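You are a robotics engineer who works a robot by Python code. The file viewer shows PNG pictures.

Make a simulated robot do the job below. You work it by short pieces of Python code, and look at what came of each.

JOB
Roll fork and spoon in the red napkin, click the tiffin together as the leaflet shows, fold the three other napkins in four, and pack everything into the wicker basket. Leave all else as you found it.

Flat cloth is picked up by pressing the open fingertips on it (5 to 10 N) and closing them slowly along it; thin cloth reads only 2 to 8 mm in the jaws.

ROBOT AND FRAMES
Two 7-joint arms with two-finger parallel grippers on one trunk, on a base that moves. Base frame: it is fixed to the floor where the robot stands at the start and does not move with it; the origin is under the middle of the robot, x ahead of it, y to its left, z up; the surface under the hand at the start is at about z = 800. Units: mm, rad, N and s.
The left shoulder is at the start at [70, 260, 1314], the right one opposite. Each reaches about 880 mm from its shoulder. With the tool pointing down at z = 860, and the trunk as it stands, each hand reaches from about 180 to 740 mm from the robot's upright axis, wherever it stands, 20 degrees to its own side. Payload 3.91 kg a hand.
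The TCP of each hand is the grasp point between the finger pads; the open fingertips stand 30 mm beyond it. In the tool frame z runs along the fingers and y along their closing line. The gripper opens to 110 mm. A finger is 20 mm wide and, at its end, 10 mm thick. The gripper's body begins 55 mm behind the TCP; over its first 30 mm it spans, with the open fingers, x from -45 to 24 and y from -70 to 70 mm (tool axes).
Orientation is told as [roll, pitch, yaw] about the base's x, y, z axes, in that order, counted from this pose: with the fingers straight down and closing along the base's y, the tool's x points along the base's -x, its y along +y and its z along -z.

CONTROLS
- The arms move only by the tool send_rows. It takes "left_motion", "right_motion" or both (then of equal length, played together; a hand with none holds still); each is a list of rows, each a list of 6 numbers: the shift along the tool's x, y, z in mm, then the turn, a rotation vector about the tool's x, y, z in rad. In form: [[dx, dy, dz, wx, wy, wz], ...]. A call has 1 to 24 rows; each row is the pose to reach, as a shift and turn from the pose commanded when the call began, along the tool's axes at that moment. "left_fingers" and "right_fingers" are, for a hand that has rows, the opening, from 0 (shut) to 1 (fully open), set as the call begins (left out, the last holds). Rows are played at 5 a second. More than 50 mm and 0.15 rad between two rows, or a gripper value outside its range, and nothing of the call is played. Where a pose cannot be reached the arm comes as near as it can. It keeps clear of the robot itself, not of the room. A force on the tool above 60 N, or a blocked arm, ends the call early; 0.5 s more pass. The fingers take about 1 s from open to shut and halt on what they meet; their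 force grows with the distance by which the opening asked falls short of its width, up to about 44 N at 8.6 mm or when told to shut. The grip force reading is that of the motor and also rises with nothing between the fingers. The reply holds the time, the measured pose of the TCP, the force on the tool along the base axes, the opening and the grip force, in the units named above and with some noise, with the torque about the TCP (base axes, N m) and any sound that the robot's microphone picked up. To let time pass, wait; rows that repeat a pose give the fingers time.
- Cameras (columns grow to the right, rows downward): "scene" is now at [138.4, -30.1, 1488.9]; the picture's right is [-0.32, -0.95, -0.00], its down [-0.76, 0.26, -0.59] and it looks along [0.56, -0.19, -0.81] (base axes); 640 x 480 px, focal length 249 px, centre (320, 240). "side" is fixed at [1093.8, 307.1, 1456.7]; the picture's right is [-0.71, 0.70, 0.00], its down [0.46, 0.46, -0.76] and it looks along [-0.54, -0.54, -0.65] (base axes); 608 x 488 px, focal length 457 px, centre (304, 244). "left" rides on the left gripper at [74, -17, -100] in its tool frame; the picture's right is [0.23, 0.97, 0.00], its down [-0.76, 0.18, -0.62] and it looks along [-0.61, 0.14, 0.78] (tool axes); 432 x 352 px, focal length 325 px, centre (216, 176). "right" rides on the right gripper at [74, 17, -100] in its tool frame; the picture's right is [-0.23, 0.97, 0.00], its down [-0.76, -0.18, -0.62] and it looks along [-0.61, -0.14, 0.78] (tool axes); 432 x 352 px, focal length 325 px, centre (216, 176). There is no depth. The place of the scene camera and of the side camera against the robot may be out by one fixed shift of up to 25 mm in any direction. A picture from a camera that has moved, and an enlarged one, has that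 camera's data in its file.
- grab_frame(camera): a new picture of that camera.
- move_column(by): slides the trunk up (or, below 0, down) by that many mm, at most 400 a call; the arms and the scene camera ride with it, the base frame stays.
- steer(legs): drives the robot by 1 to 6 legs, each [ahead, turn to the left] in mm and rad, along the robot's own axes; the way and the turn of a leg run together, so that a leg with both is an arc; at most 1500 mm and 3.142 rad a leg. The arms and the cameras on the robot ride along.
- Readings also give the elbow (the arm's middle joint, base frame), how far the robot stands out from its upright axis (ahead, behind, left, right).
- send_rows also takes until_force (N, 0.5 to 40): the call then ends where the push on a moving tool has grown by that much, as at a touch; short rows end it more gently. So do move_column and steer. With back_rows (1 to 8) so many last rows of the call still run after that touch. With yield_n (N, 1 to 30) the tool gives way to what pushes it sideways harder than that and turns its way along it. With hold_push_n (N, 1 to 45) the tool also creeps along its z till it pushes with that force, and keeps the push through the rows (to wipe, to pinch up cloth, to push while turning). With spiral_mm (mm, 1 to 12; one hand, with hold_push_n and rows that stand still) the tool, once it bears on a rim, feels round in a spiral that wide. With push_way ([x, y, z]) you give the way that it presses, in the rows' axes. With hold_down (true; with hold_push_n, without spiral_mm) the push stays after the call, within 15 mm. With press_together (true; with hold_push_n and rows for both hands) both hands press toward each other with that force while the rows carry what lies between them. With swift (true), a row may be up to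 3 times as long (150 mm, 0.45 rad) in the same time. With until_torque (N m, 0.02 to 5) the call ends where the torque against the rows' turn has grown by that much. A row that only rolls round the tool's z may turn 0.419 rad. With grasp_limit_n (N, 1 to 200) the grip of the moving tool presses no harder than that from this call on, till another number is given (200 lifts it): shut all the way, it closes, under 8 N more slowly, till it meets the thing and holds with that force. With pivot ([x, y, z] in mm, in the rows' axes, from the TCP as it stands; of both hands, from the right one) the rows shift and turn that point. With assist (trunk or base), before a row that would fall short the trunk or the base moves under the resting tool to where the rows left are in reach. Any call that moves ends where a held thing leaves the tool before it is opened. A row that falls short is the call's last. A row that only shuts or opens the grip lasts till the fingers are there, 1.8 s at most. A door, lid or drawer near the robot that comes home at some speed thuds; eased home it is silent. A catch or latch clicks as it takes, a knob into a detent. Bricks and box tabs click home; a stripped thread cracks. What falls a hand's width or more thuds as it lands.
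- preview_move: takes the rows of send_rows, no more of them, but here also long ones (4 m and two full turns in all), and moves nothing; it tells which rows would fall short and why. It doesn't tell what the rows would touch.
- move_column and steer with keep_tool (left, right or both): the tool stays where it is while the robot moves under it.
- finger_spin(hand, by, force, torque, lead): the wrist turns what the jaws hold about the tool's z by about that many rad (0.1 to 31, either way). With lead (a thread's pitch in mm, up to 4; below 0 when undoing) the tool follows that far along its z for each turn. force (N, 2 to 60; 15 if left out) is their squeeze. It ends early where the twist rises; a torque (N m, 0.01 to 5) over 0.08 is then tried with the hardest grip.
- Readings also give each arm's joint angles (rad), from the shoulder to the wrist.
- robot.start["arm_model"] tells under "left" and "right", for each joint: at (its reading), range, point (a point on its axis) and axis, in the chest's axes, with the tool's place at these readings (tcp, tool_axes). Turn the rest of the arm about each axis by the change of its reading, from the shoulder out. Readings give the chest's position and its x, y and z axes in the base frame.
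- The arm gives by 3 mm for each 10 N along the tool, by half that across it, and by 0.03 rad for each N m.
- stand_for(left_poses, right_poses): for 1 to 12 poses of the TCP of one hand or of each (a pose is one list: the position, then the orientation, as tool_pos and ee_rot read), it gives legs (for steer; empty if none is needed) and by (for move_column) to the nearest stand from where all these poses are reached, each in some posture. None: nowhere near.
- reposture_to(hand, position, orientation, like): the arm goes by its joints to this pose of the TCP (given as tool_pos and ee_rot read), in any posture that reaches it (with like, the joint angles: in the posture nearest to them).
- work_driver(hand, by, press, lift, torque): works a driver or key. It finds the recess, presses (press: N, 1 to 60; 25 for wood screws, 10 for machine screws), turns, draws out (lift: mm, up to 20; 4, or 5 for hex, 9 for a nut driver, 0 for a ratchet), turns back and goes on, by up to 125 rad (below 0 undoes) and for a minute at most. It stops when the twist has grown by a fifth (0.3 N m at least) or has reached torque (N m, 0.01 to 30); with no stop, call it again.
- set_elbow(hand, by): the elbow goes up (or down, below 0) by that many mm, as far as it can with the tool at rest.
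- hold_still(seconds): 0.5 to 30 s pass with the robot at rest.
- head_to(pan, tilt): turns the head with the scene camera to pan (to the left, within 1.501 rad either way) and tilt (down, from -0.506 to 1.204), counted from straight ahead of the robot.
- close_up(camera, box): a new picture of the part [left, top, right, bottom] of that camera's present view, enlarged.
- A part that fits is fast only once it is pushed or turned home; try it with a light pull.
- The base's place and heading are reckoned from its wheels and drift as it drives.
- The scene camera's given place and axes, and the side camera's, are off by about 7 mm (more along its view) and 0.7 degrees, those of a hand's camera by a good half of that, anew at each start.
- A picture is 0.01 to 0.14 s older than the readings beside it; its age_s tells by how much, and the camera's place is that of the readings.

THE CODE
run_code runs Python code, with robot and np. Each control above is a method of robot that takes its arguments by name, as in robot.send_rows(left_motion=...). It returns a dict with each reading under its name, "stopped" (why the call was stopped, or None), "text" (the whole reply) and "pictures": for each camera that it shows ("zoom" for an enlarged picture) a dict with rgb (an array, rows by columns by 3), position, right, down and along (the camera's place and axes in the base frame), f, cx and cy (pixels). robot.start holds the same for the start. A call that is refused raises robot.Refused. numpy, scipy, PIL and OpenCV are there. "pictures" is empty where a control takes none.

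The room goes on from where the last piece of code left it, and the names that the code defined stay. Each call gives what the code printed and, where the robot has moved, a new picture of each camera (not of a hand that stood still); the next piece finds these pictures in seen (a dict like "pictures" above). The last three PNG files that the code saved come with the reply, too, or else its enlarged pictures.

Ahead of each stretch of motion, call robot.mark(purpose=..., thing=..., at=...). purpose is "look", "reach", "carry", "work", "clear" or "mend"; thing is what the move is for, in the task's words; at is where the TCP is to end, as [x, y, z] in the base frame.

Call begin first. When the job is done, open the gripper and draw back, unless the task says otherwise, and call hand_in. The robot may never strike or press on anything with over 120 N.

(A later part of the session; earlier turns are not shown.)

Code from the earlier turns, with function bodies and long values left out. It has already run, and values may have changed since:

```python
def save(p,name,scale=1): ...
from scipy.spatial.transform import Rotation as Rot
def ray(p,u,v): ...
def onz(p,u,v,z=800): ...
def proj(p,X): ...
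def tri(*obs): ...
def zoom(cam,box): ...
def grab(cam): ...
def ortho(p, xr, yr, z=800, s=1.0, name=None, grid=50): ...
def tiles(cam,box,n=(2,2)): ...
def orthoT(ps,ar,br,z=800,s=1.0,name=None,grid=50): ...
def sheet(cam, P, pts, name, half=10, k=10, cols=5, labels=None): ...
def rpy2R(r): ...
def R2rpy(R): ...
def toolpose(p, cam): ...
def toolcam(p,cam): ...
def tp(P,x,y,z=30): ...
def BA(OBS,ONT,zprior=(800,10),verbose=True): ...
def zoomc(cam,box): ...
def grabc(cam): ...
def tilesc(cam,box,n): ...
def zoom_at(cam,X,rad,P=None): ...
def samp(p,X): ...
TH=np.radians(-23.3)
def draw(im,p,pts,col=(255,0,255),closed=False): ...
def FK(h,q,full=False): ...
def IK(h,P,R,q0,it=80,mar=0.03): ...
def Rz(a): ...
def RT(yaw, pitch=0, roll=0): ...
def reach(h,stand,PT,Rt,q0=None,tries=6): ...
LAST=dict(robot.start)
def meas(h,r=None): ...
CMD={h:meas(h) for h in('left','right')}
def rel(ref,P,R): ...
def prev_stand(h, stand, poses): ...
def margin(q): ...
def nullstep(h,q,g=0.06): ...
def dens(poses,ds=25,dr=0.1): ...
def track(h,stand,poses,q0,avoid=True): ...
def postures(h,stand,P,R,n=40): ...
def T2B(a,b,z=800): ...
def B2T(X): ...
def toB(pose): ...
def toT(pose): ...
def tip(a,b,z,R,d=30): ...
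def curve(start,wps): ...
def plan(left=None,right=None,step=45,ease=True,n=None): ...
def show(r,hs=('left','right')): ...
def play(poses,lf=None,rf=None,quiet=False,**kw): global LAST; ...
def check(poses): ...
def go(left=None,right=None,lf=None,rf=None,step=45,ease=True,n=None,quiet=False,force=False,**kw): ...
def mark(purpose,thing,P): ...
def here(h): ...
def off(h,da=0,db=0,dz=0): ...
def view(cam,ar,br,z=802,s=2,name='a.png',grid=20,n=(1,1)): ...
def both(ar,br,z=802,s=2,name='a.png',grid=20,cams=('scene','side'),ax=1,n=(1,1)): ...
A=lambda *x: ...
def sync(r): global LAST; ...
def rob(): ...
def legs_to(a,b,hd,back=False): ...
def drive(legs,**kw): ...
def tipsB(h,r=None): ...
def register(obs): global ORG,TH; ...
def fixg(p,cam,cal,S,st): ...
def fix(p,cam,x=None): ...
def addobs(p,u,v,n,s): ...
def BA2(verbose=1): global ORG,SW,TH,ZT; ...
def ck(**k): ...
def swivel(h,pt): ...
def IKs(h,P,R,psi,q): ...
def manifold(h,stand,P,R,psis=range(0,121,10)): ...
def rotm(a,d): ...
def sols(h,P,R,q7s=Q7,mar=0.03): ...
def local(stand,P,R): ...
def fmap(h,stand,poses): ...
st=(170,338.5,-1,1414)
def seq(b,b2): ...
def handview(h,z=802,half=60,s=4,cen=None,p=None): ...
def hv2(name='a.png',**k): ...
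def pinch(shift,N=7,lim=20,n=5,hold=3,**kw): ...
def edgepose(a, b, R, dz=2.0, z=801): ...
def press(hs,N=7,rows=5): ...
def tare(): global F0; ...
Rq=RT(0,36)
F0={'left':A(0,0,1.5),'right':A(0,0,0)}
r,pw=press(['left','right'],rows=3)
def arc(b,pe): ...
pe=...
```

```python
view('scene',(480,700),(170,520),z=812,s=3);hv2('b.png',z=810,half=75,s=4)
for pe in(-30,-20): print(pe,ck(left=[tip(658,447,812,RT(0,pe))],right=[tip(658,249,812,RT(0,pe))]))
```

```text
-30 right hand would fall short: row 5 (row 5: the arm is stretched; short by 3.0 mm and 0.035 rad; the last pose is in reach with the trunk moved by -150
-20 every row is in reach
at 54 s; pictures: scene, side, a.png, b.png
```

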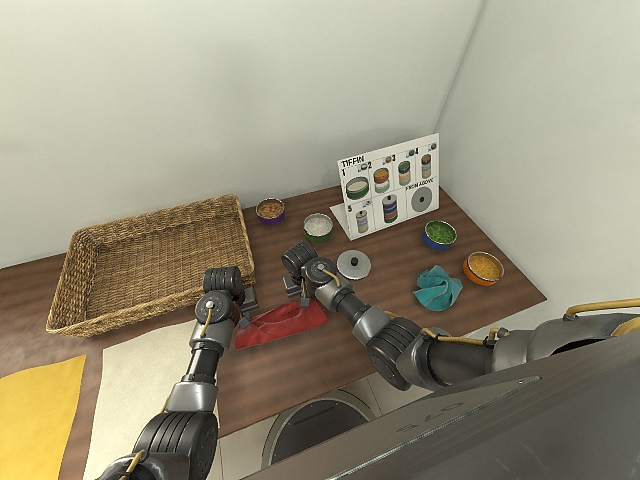

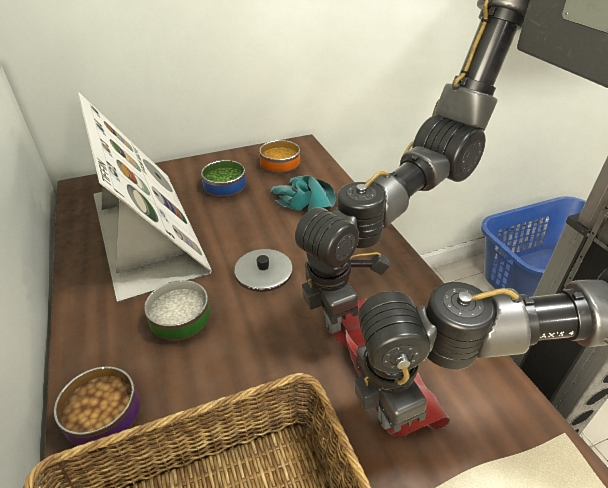

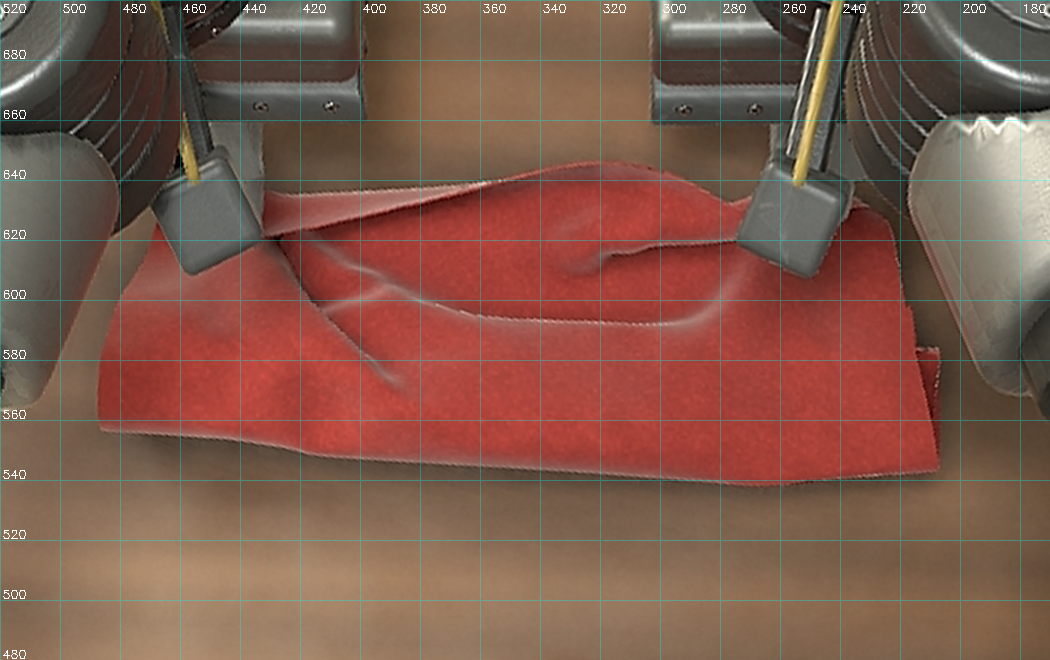

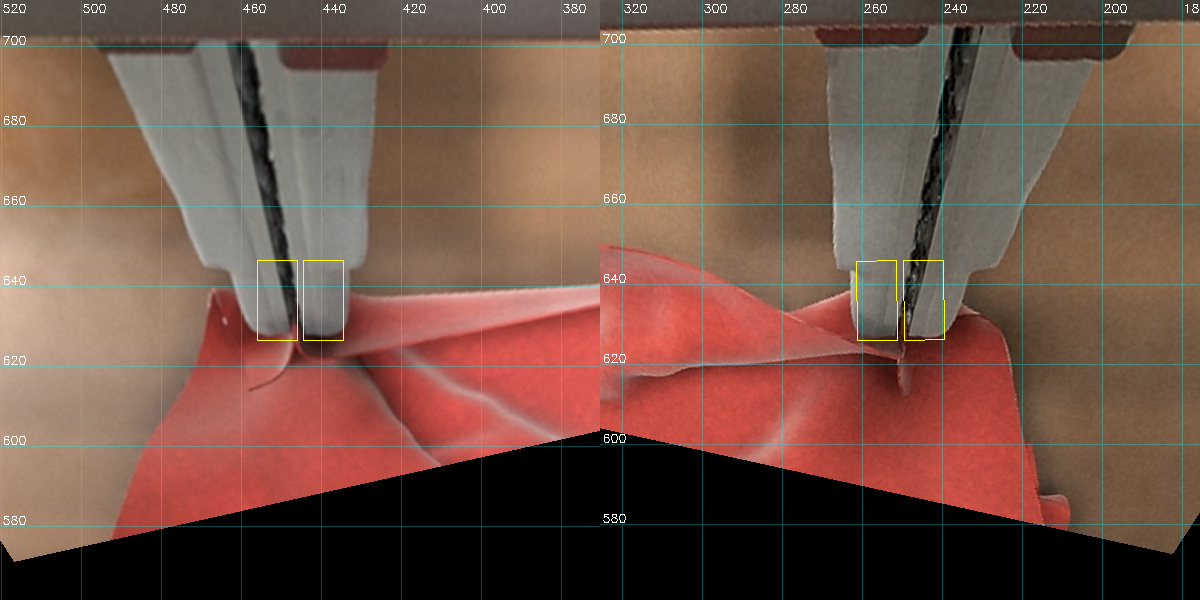

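```python
Lw=[tip(640,447,860,RT(-10,-3)),tip(600,430,885,RT(-60,0)),tip(566,416,850,RT(-90))]
Rw=[tip(640,249,860,RT(10,-3)),tip(600,255,885,RT(60,0)),tip(559,264,850,RT(90))]
def tuck(b,y,da): return [tip(566+da,b,805,RT(y)),tip(560+da,b,850,RT(y)),tip(520+da,b,872,RT(y)),tip(515+da,b,850,RT(y)),tip(570+da,b,808,RT(y))]
print(ck(left=Lw+tuck(416,-90,0),right=Rw+tuck(264,90,-5)))
mark('clear','red napkin',(639,445,842))
go(left=[off('left',0,4)],right=[off('right',0,-4)],lf=30,rf=30,n=2,quiet=True)
mark('reach','red napkin',(566,416,880))
r=go(left=Lw,right=Rw,lf=66,rf=62)
view('scene',(480,700),(170,520),z=812,s=3);hv2('b.png',z=812,half=75,s=4)
```

```text
left hand would fall short: row 4, 5, 6, 7, 8, 9, 10, 11, 12, 13, 14, 15, 16, 17, 18 (row 4: the arm would meet the robot's body; short by 8.0 mm and 
Traceback (most recent call last):
  File "code44", line 9, in <module>
    r=go(left=Lw,right=Rw,lf=66,rf=62)
  File "code14", line 64, in go
    if 'short' in t and not force: raise RuntimeError(t)
                                   ^^^^^^^^^^^^^^^^^^^^^
RuntimeError: left hand would fall short: row 4, 5, 6, 7, 8, 9, 10, 11, 12, 13 (row 4: the arm would meet the robot's body; short by 8.0 mm and 0.122 rad; another posture of the arm reaches the last pose; with assist the robot looks for a place from which the rows are in reach)
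at 55 s; pictures: scene, right, left, side
```

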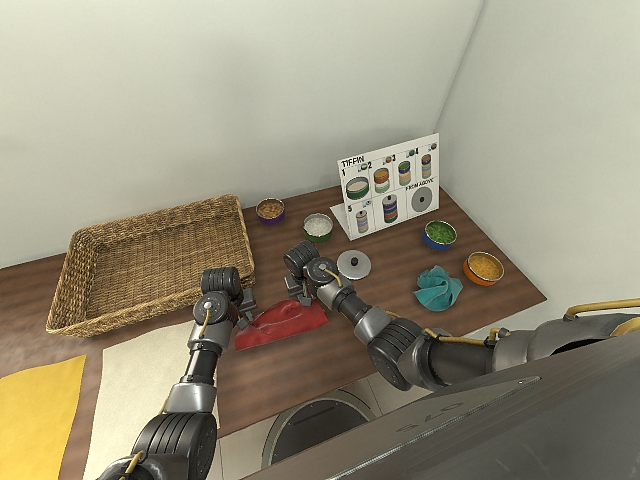

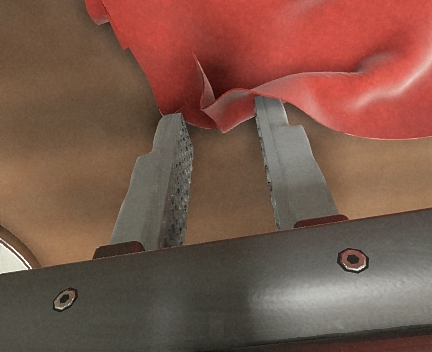

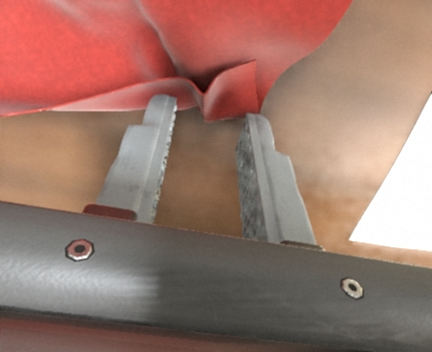

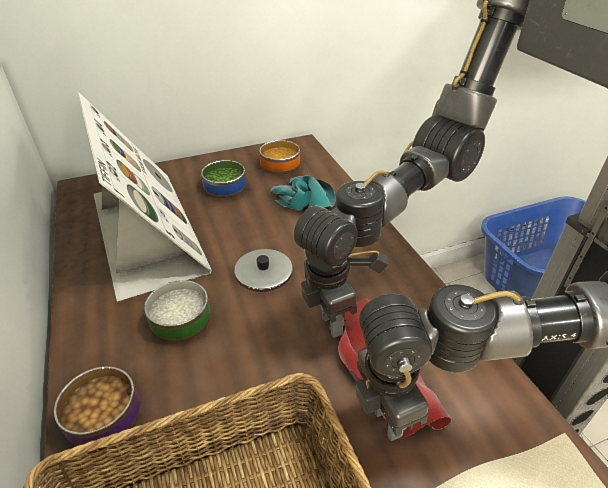

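```python
for zz,pt in((885,10),(860,0),(860,10),(850,15)):
    Lw=[tip(642,447,zz-15,RT(-10,pt/2)),tip(605,430,zz,RT(-55,pt)),tip(566,416,850,RT(-90,pt))]
    Rw=[tip(642,249,zz-15,RT(10,pt/2)),tip(605,255,zz,RT(55,pt)),tip(559,264,850,RT(90,pt))]
    print(zz,pt,check(plan(left=Lw,right=Rw)))
fmap('left',st,[tip(566,416,850,RT(-90)),tip(566,416,805,RT(-90)),tip(520,416,872,RT(-90)),tip(520,416,872,RT(-90,15))])
```

```text
885 10 every row is in reach
860 0 every row is in reach
860 10 every row is in reach
850 15 every row is in reach
                      -3        -2        -1        0         1         2         3
 566  416  880 p   0 |            dddddddddddddddd               OOOOO             |
 566  416  835 p   0 |        dddddddddddddddddddddddd       dOOOOOOO              |
 520  416  902 p   0 |               ddddddddddd                    OOO            |
 512  416  901 p  15 |                 OOOOdddddddddd                  OO          |
at 55 s; pictures: scene, side
```

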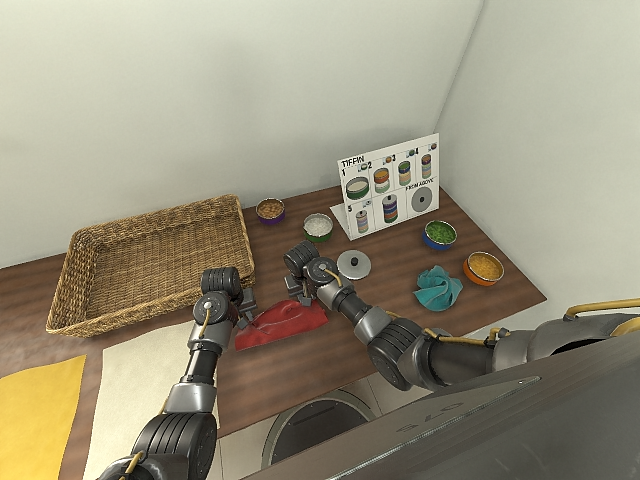

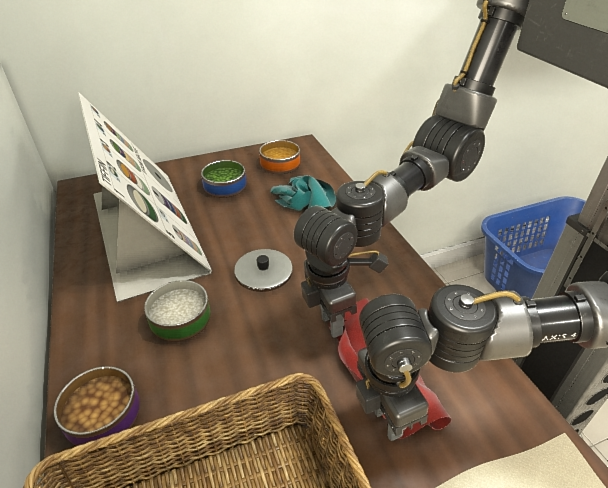

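```python
Lw=[tip(643,450,845,RT(-8,0)),tip(608,432,862,RT(-55,4)),tip(566,416,850,RT(-90,3))]
Rw=[tip(643,246,845,RT(8,0)),tip(605,255,862,RT(55,4)),tip(559,264,850,RT(90,3))]
def tuck(b,y,da): return [tip(566+da,b,805,RT(y)),tip(560+da,b,845,RT(y,5)),tip(530+da,b,866,RT(y,12)),tip(522+da,b,848,RT(y,8)),tip(575+da,b,808,RT(y))]
print(ck(left=Lw+tuck(416,-90,0),right=Rw+tuck(264,90,-5)))
mark('reach','red napkin',(566,416,880))
r=go(left=Lw,right=Rw,lf=66,rf=62)
view('scene',(480,700),(170,520),z=812,s=3);hv2('b.png',z=812,half=75,s=4)
```

```text
every row is in reach
left T [565.6 415.9 878.1] zdir [0.05, -0.0, -1.0] open 65.6 grip 0.0 F [-0.   0.1  0.5] q [0.04, -0.09, -0.32, 1.7, -0.53, -1.74, -0.71] elb [ 288.  553. 1040.]
right T [558.1 264.9 877. ] zdir [0.05, -0.0, -1.0] open 61.6 grip 0.1 F [ 0.  -0.1 -0.1] q [0.05, -0.12, -0.33, 1.66, -0.69, -1.74, -0.58] elb [ 286.  128. 1042.]
t 58.1 chest z 1414.0 stopped None ["left joints allow a turn about the tool's z of: [1.047, -4.887]", "right joints allow a turn about the tool's z of: [4.887, -0.349]"]
at 58 s; pictures: scene, right, left, side, a.png, b.png
```

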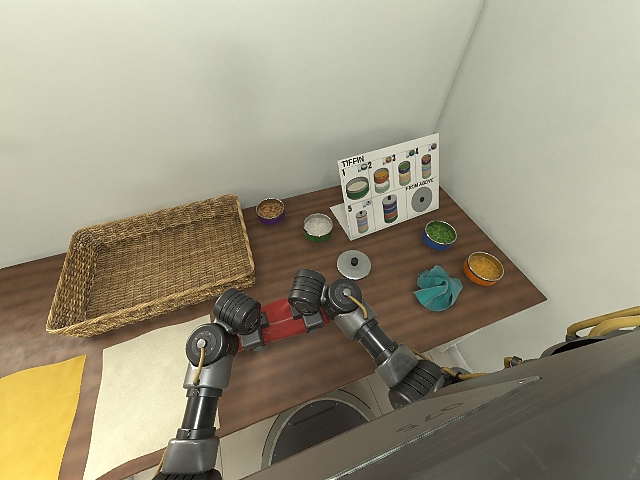

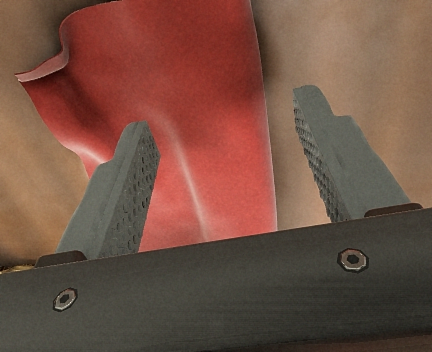

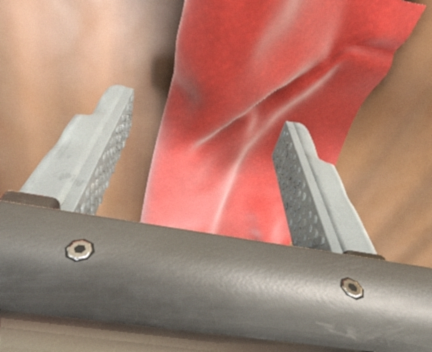

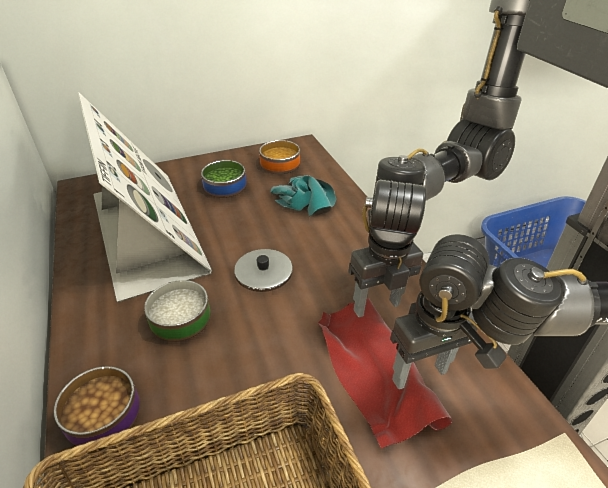

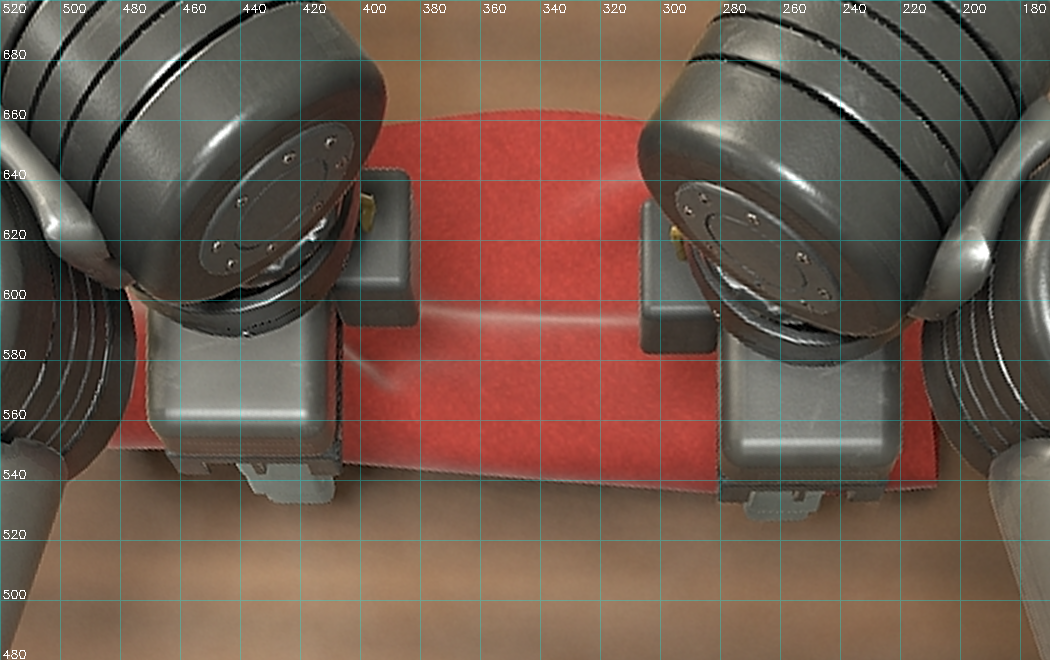

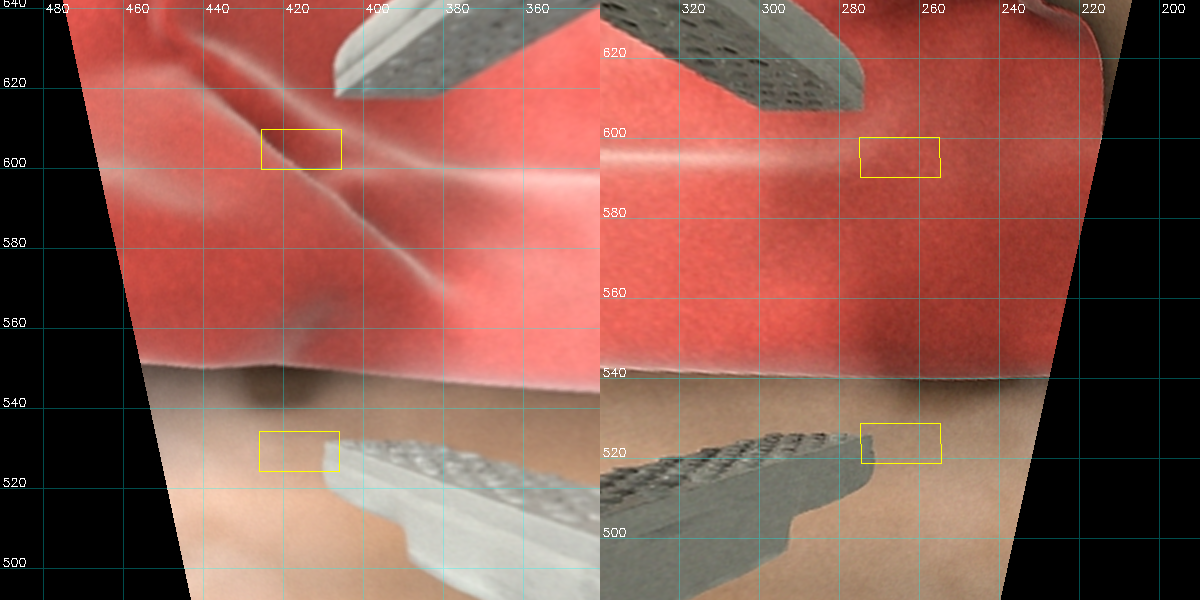

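```python
mark('reach','red napkin',(575,414,835))
go(left=[tip(575,414,832,RT(-90))],right=[tip(567,266,832,RT(90))],lf=66,rf=66,quiet=True)
r=go(left=[tip(575,414,805.5,RT(-90))],right=[tip(567,266,805.5,RT(90))],step=7,ease=False,until_force=4)
hv2('b.png',z=812,half=75,s=4)
```

```text
left T [575.9 413.7 832.6] zdir [-0.01, 0.0, -1.0] open 65.6 grip 0.1 F [-0.   0.1  0.1] q [0.1, -0.07, -0.36, 1.48, -0.51, -1.62, -0.7] elb [ 312.  560. 1042.]
right T [567.9 266.9 832.6] zdir [-0.0, -0.0, -1.0] open 65.6 grip 0.1 F [ 0.1  0.3 -0.1] q [0.13, -0.08, -0.38, 1.45, -0.65, -1.61, -0.55] elb [ 312.  116. 1044.]
t 60.8 chest z 1414.0 stopped None ["left joints allow a turn about the tool's z of: [3.142, -3.665]", "right joints allow a turn about the tool's z of: [3.84, -3.142]"]
at 61 s; pictures: scene, right, left, side, b.png
```

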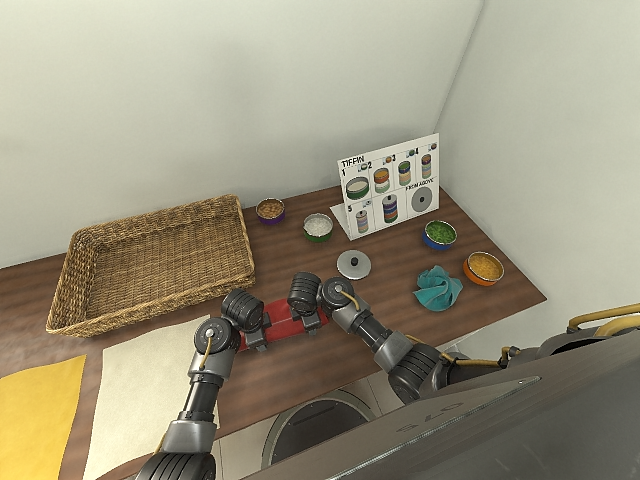

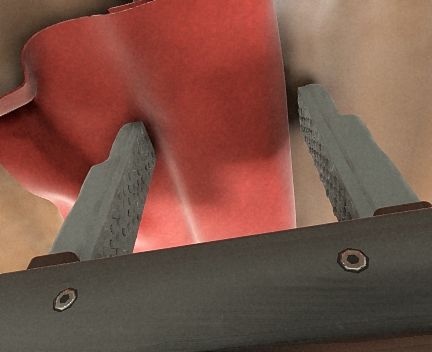

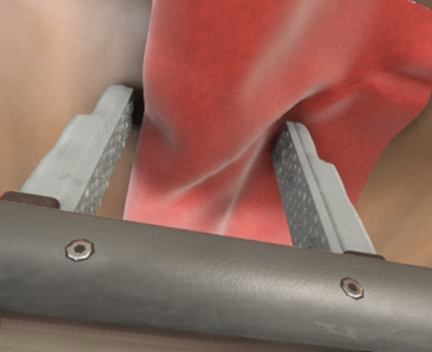

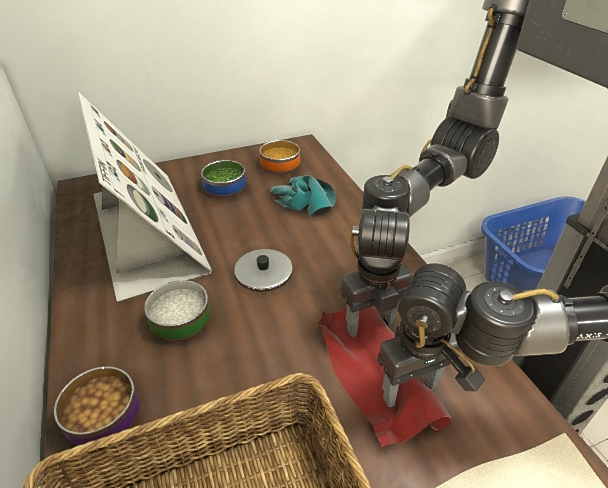

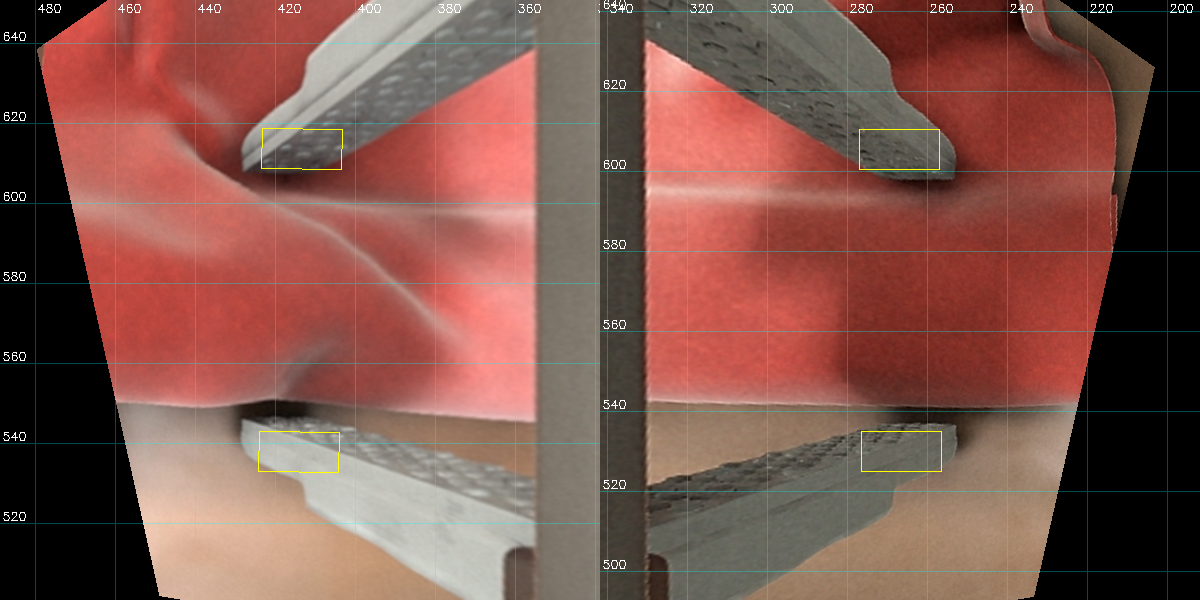

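```python
_play=play
def play(poses,lf=None,rf=None,quiet=False,**kw):
    r=_play(poses,lf,rf,quiet,**kw)
    for h in poses:
        m=meas(h,r)
        if 'hold_push_n' in kw or np.linalg.norm(r[h+'_contact_force'])<6 or r['stopped']:
            CMD[h]=(m[0],CMD[h][1] if Rot.from_matrix(CMD[h][1].T@m[1]).magnitude()<0.012 else m[1])
    return r
for h in CMD: CMD[h]=meas(h)
mark('work','red napkin',(578,414,833))
ps=plan(left=[off('left',2,0,0.5)],right=[off('right',11,0,0.5)],n=5)
for h in ps: ps[h]+=[ps[h][-1]]*6
r=play(ps,lf=0,rf=0,grasp_limit_n=10)
hv2('b.png',z=812,half=75,s=4);save(zoomc('side',[300,280,530,460]),'a.png',1.5)
```

```text
left T [577.8 412.8 833.6] zdir [-0.0, -0.0, -1.0] open 30.8 grip 0.8 F [-0.2  0.2  0.2] q [0.11, -0.07, -0.36, 1.48, -0.5, -1.62, -0.69] elb [ 313.  559. 1043.]
right T [579.  266.7 833. ] zdir [-0.01, -0.01, -1.0] open 30.6 grip 0.2 F [-0.2  0.1 -0.1] q [0.16, -0.08, -0.37, 1.42, -0.65, -1.61, -0.56] elb [ 322.  118. 1047.]
t 63.6 chest z 1414.0 stopped None ["left joints allow a turn about the tool's z of: [3.142, -3.665]", "right joints allow a turn about the tool's z of: [3.491, -3.316]"]
at 64 s; pictures: scene, right, left, side, b.png, a.png
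```

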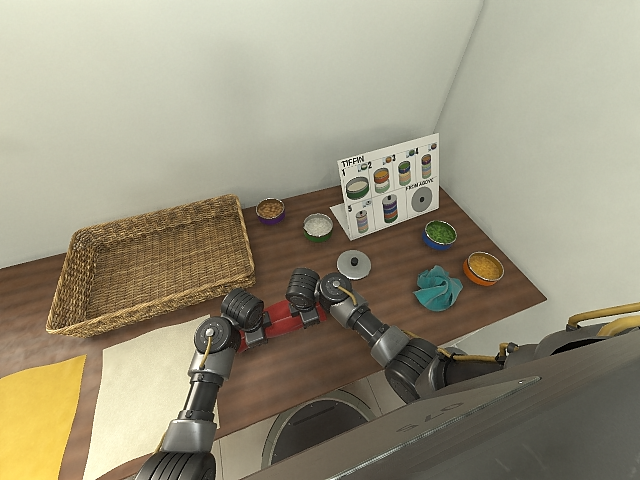

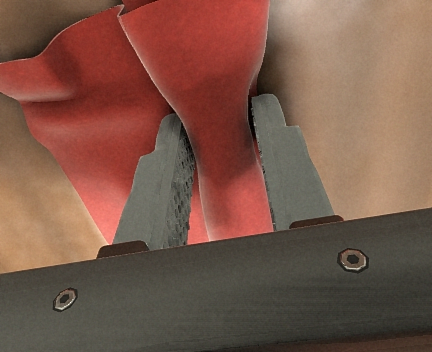

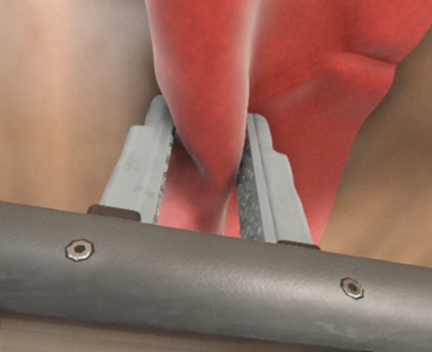

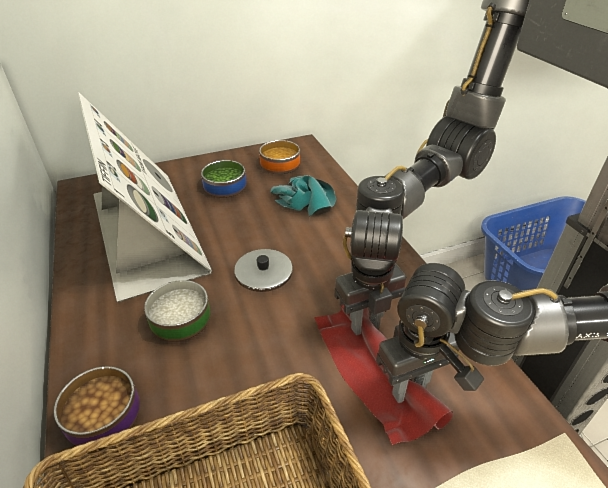

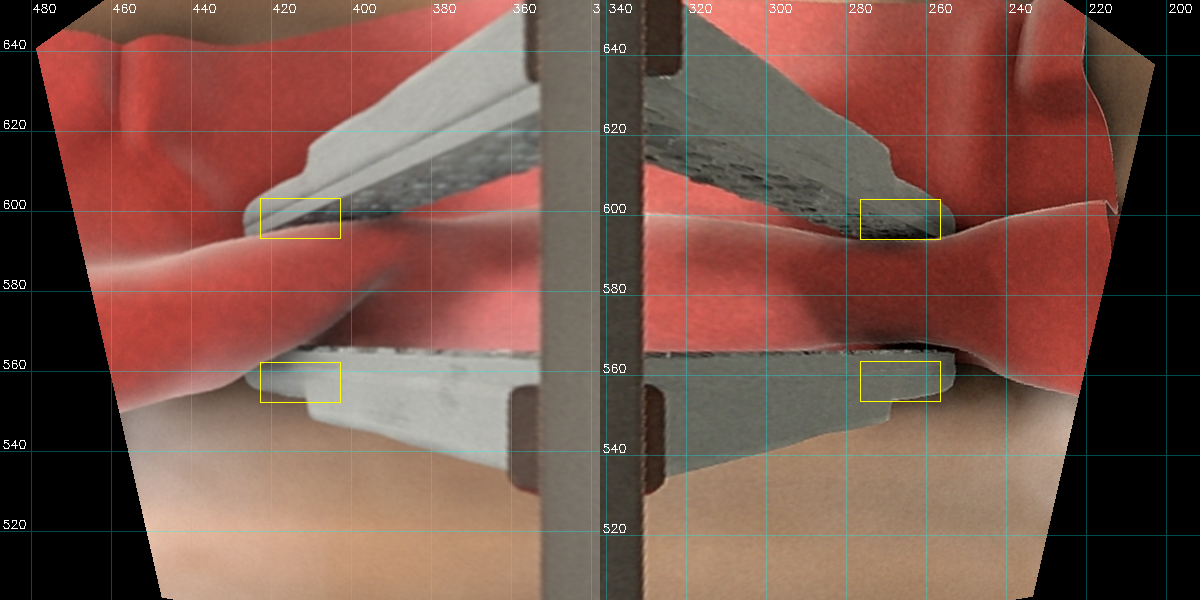

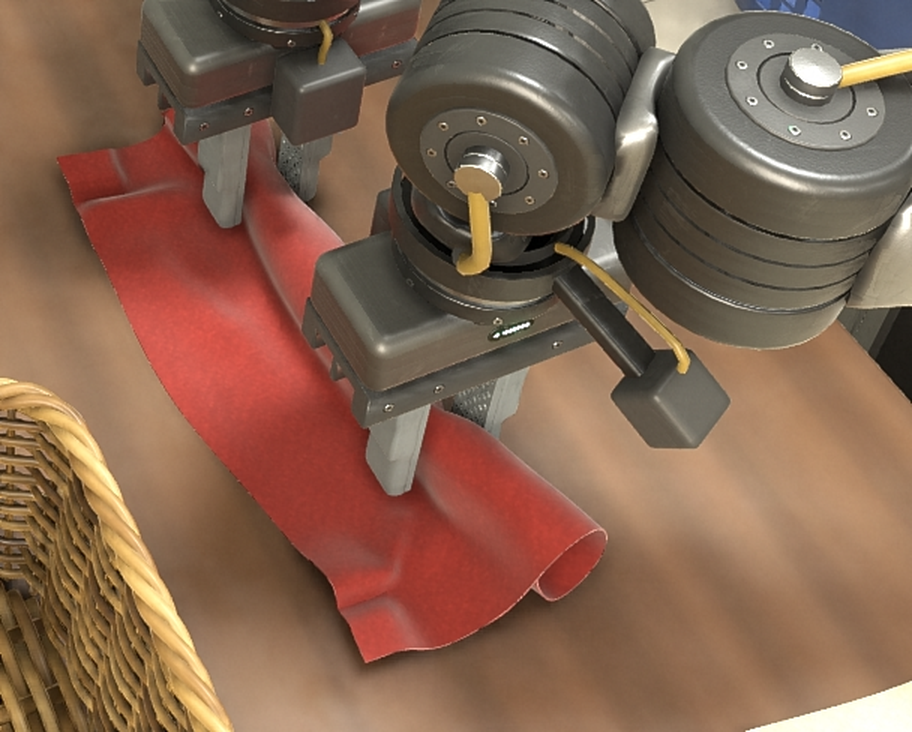

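```python
r=play({h:[CMD[h]] for h in CMD},lf=0,rf=0)
hv2('b.png',z=812,half=75,s=4)
```

```text
left T [578.  412.6 834. ] zdir [-0.0, -0.0, -1.0] open 18.4 grip 6.1 F [ 0.1 -0.1  2. ] q [0.11, -0.07, -0.35, 1.48, -0.5, -1.62, -0.69] elb [ 313.  559. 1043.]
right T [578.4 267.  832.9] zdir [-0.01, -0.01, -1.0] open 16.0 grip 1.0 F [-0.5  0.1  0.1] q [0.15, -0.08, -0.38, 1.42, -0.65, -1.61, -0.56] elb [ 322.  118. 1047.]
t 64.5 chest z 1414.1 stopped None ["left joints allow a turn about the tool's z of: [3.142, -3.665]", "right joints allow a turn about the tool's z of: [3.491, -3.316]"]
at 65 s; pictures: scene, right, left, side, b.png
```

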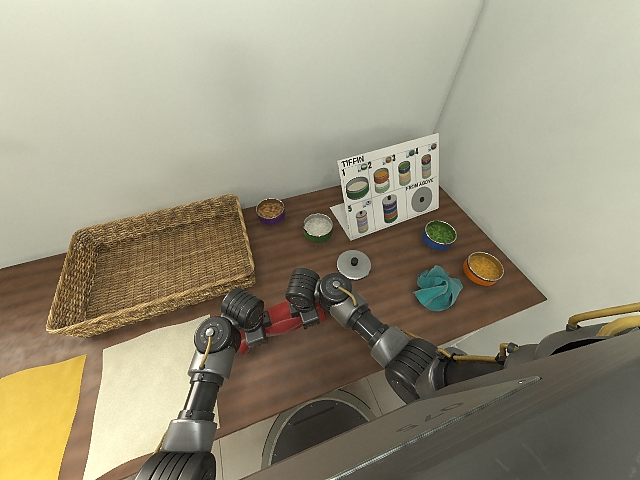

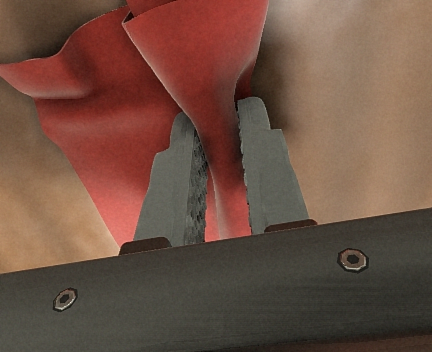

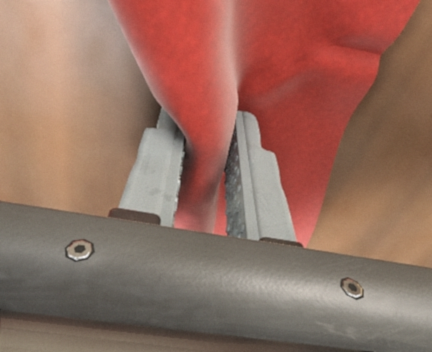

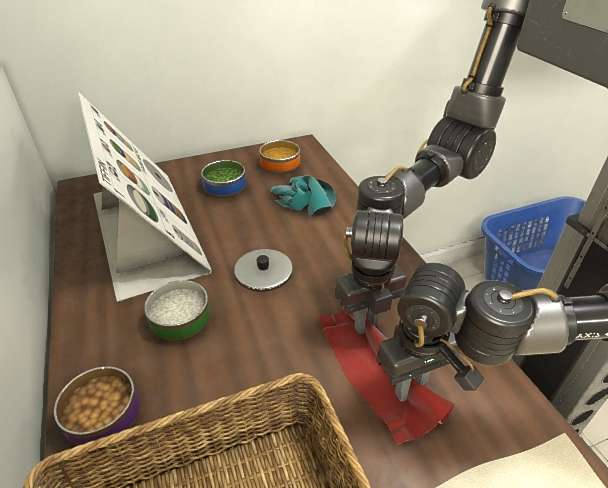

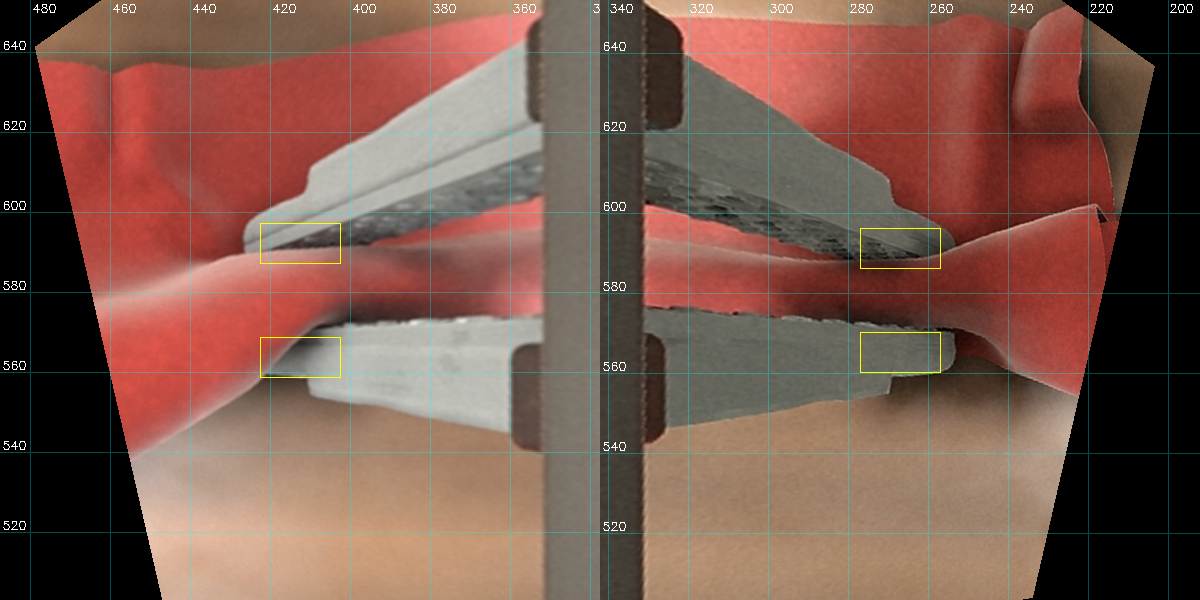

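```python
def tuck1(b,y): return [tip(578,b,830,RT(y,2)),tip(562,b,862,RT(y,10)),tip(545,b,868,RT(y,16))]
def tuck2(b,y): return [tip(553,b,848,RT(y,22)),tip(580,b,826,RT(y,32)),tip(612,b,818,RT(y,40))]
print(ck(left=tuck1(413,-90)+tuck2(413,-90),right=tuck1(267,90)+tuck2(267,90)))
mark('work','red napkin',(537,413,897))
ps=plan(left=tuck1(413,-90),right=tuck1(267,90),step=22)
for h in ps: ps[h]=[CMD[h]]*3+ps[h]
print(check(ps));r=play(ps)
save(zoomc('side',[300,250,560,460]),'a.png',1.5)
```

```text
every row is in reach
every row is in reach
left T [536.3 413.6 897. ] zdir [0.28, -0.01, -0.96] open 19.0 grip 10.3 F [ 0.7 -2.4 -0.3] q [0.05, 0.18, -0.7, 1.91, -0.49, -1.61, -0.34] elb [ 286.  644. 1040.]
right T [537.5 266.6 897.8] zdir [0.27, 0.0, -0.96] open 8.4 grip 8.1 F [-0.4  2.4 -0.7] q [0.06, 0.11, -0.64, 1.86, -0.66, -1.63, -0.28] elb [ 281.   53. 1038.]
t 66.8 chest z 1414.0 stopped None ["left joints allow a turn about the tool's z of: [3.142, -4.363]", "right joints allow a turn about the tool's z of: [4.538, -3.142]"]
at 67 s; pictures: scene, right, left, side, a.png
```

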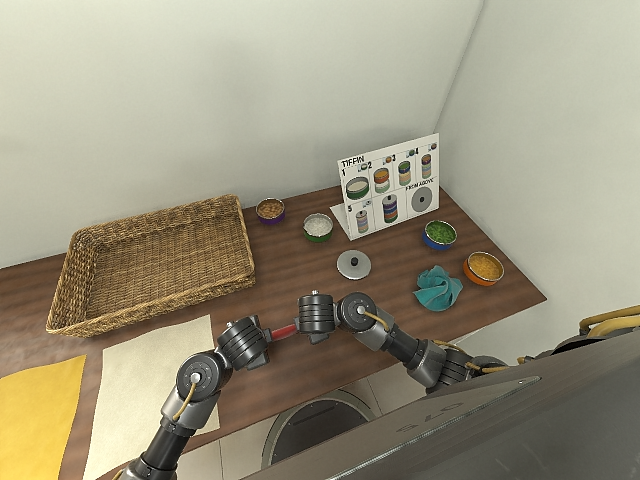

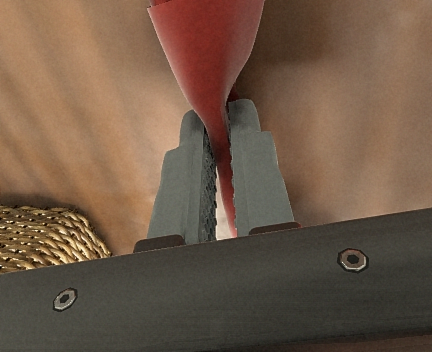

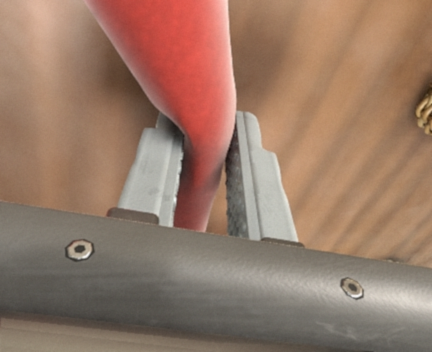

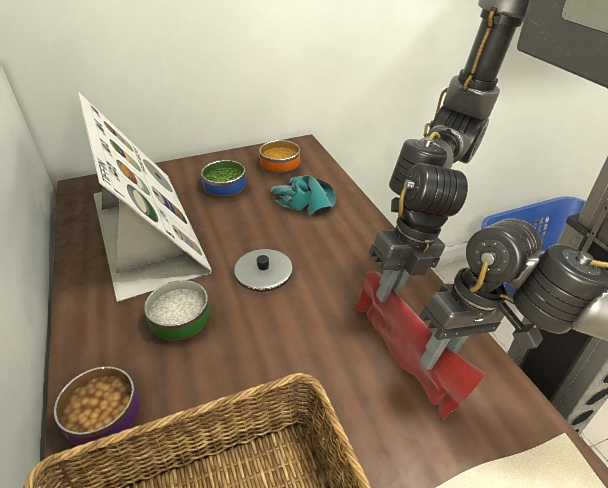

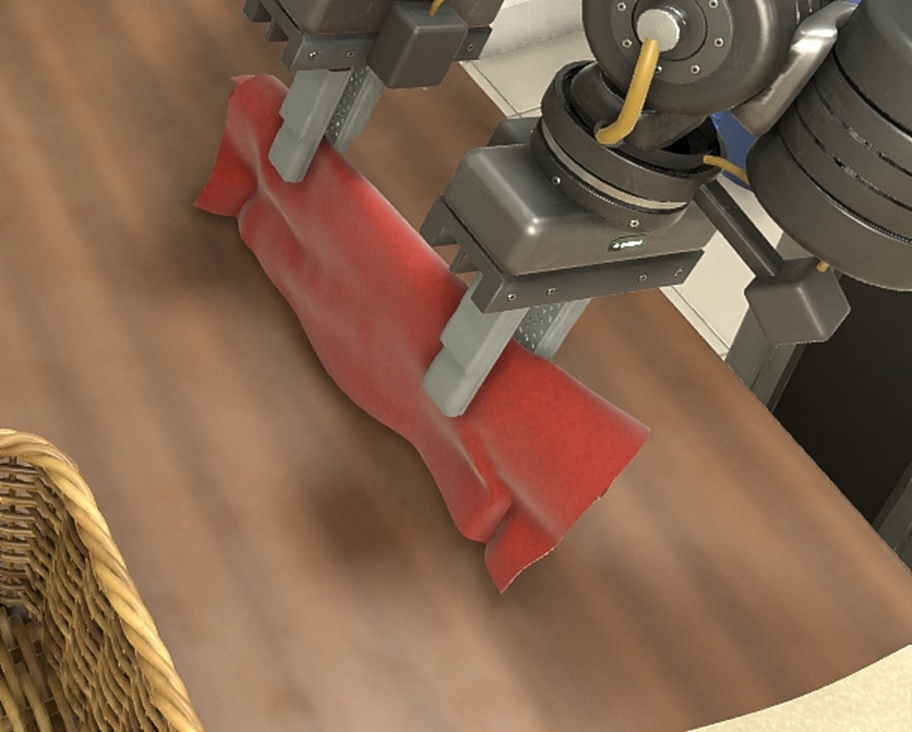

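```python
def tuck2(b,y): return [tip(565,b,852,RT(y,20)),tip(594,b,833,RT(y,30)),tip(620,b,819,RT(y,42))]
mark('work','red napkin',(600,413,841))
r=go(left=tuck2(412,-90),right=tuck2(267.5,90),step=18)
save(zoomc('side',[300,250,560,460]),'a.png',1.5);hv2('b.png',z=806,half=75,s=4)
```

```text
left T [599.8 412.1 840.4] zdir [0.67, 0.0, -0.74] open 18.4 grip 7.7 F [ 0.5 -2.   0.1] q [0.83, 0.27, -2.12, 1.61, 0.24, -1.33, 0.3] elb [ 508.  669. 1151.]
right T [599.5 267.7 840.3] zdir [0.67, 0.0, -0.74] open 6.6 grip 29.1 F [0.7 1.4 0.3] q [0.83, 0.24, -2.11, 1.59, 0.16, -1.31, 0.36] elb [ 500.    9. 1151.]
t 70.7 chest z 1414.0 stopped None ["left joints allow a turn about the tool's z of: [4.887, -4.712]", "right joints allow a turn about the tool's z of: [4.712, -4.887]"]
at 73 s; pictures: scene, right, left, side, a.png, b.png
```

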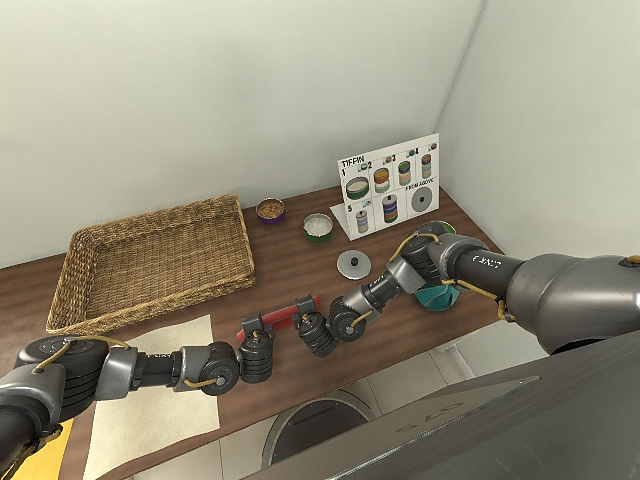

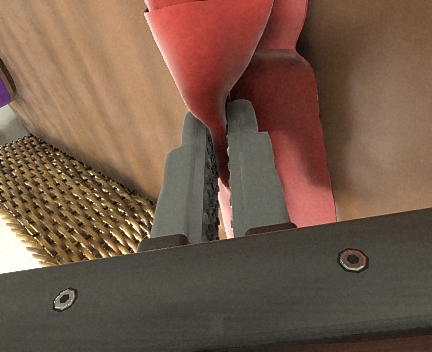

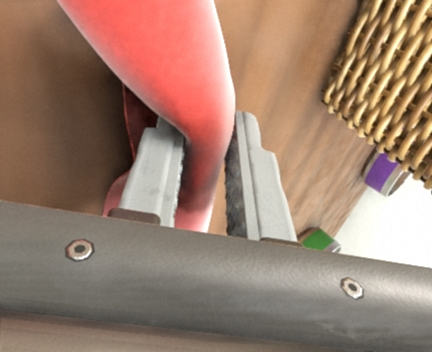

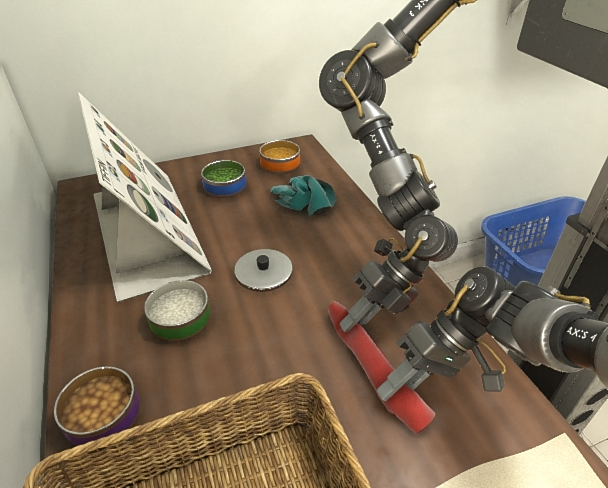

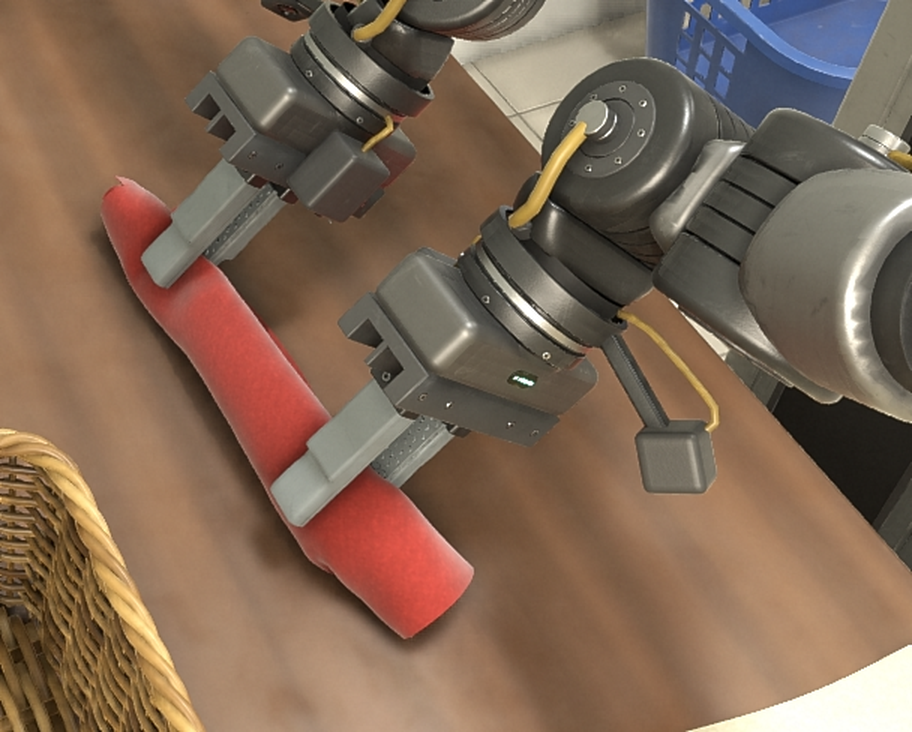

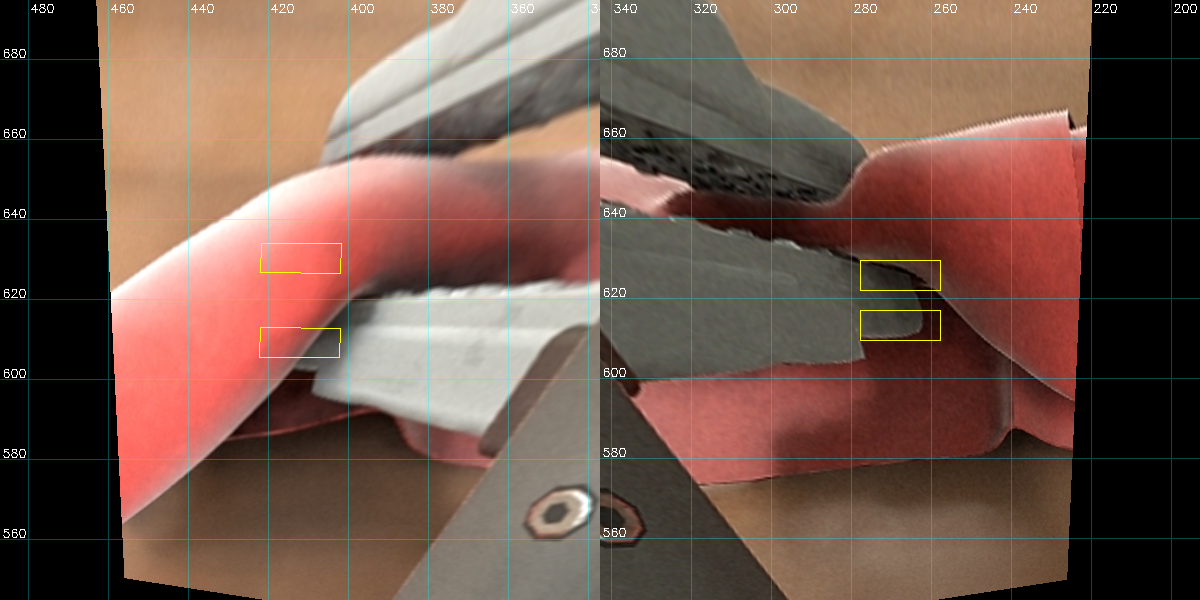

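```python
mark('clear','red napkin',(530,412,905))
go(left=[off('left',0,0,2)],right=[off('right',-2,0,-1)],lf=30,rf=22,n=3,quiet=True)
r=go(left=[tip(585,412,840,RT(-90,45)),tip(545,430,885,RT(-90,38))],right=[tip(585,268,836,RT(90,45)),tip(545,245,885,RT(90,38))],step=22)
save(zoomc('side',[300,280,530,460]),'a.png',1.5);both((500,700),(170,520),z=812,s=2.2,name='b.png')
```

```text
left T [526.5 429.8 910.4] zdir [0.62, 0.0, -0.79] open 30.4 grip 0.2 F [ 0.6 -0.9  1.4] q [0.92, 0.33, -2.24, 2.0, 0.34, -1.61, 0.29] elb [ 524.  690. 1176.]
right T [526.8 244.6 908.4] zdir [0.62, 0.0, -0.79] open 21.6 grip 0.0 F [ 0.2 -0.1 -0.6] q [0.9, 0.33, -2.18, 1.99, 0.24, -1.58, 0.31] elb [ 508.  -26. 1171.]
t 76.2 chest z 1414.0 stopped None ["left joints allow a turn about the tool's z of: [4.189, -3.142]", "right joints allow a turn about the tool's z of: [3.316, -4.189]"]
at 76 s; pictures: scene, right, left, side, a.png, b.png
```

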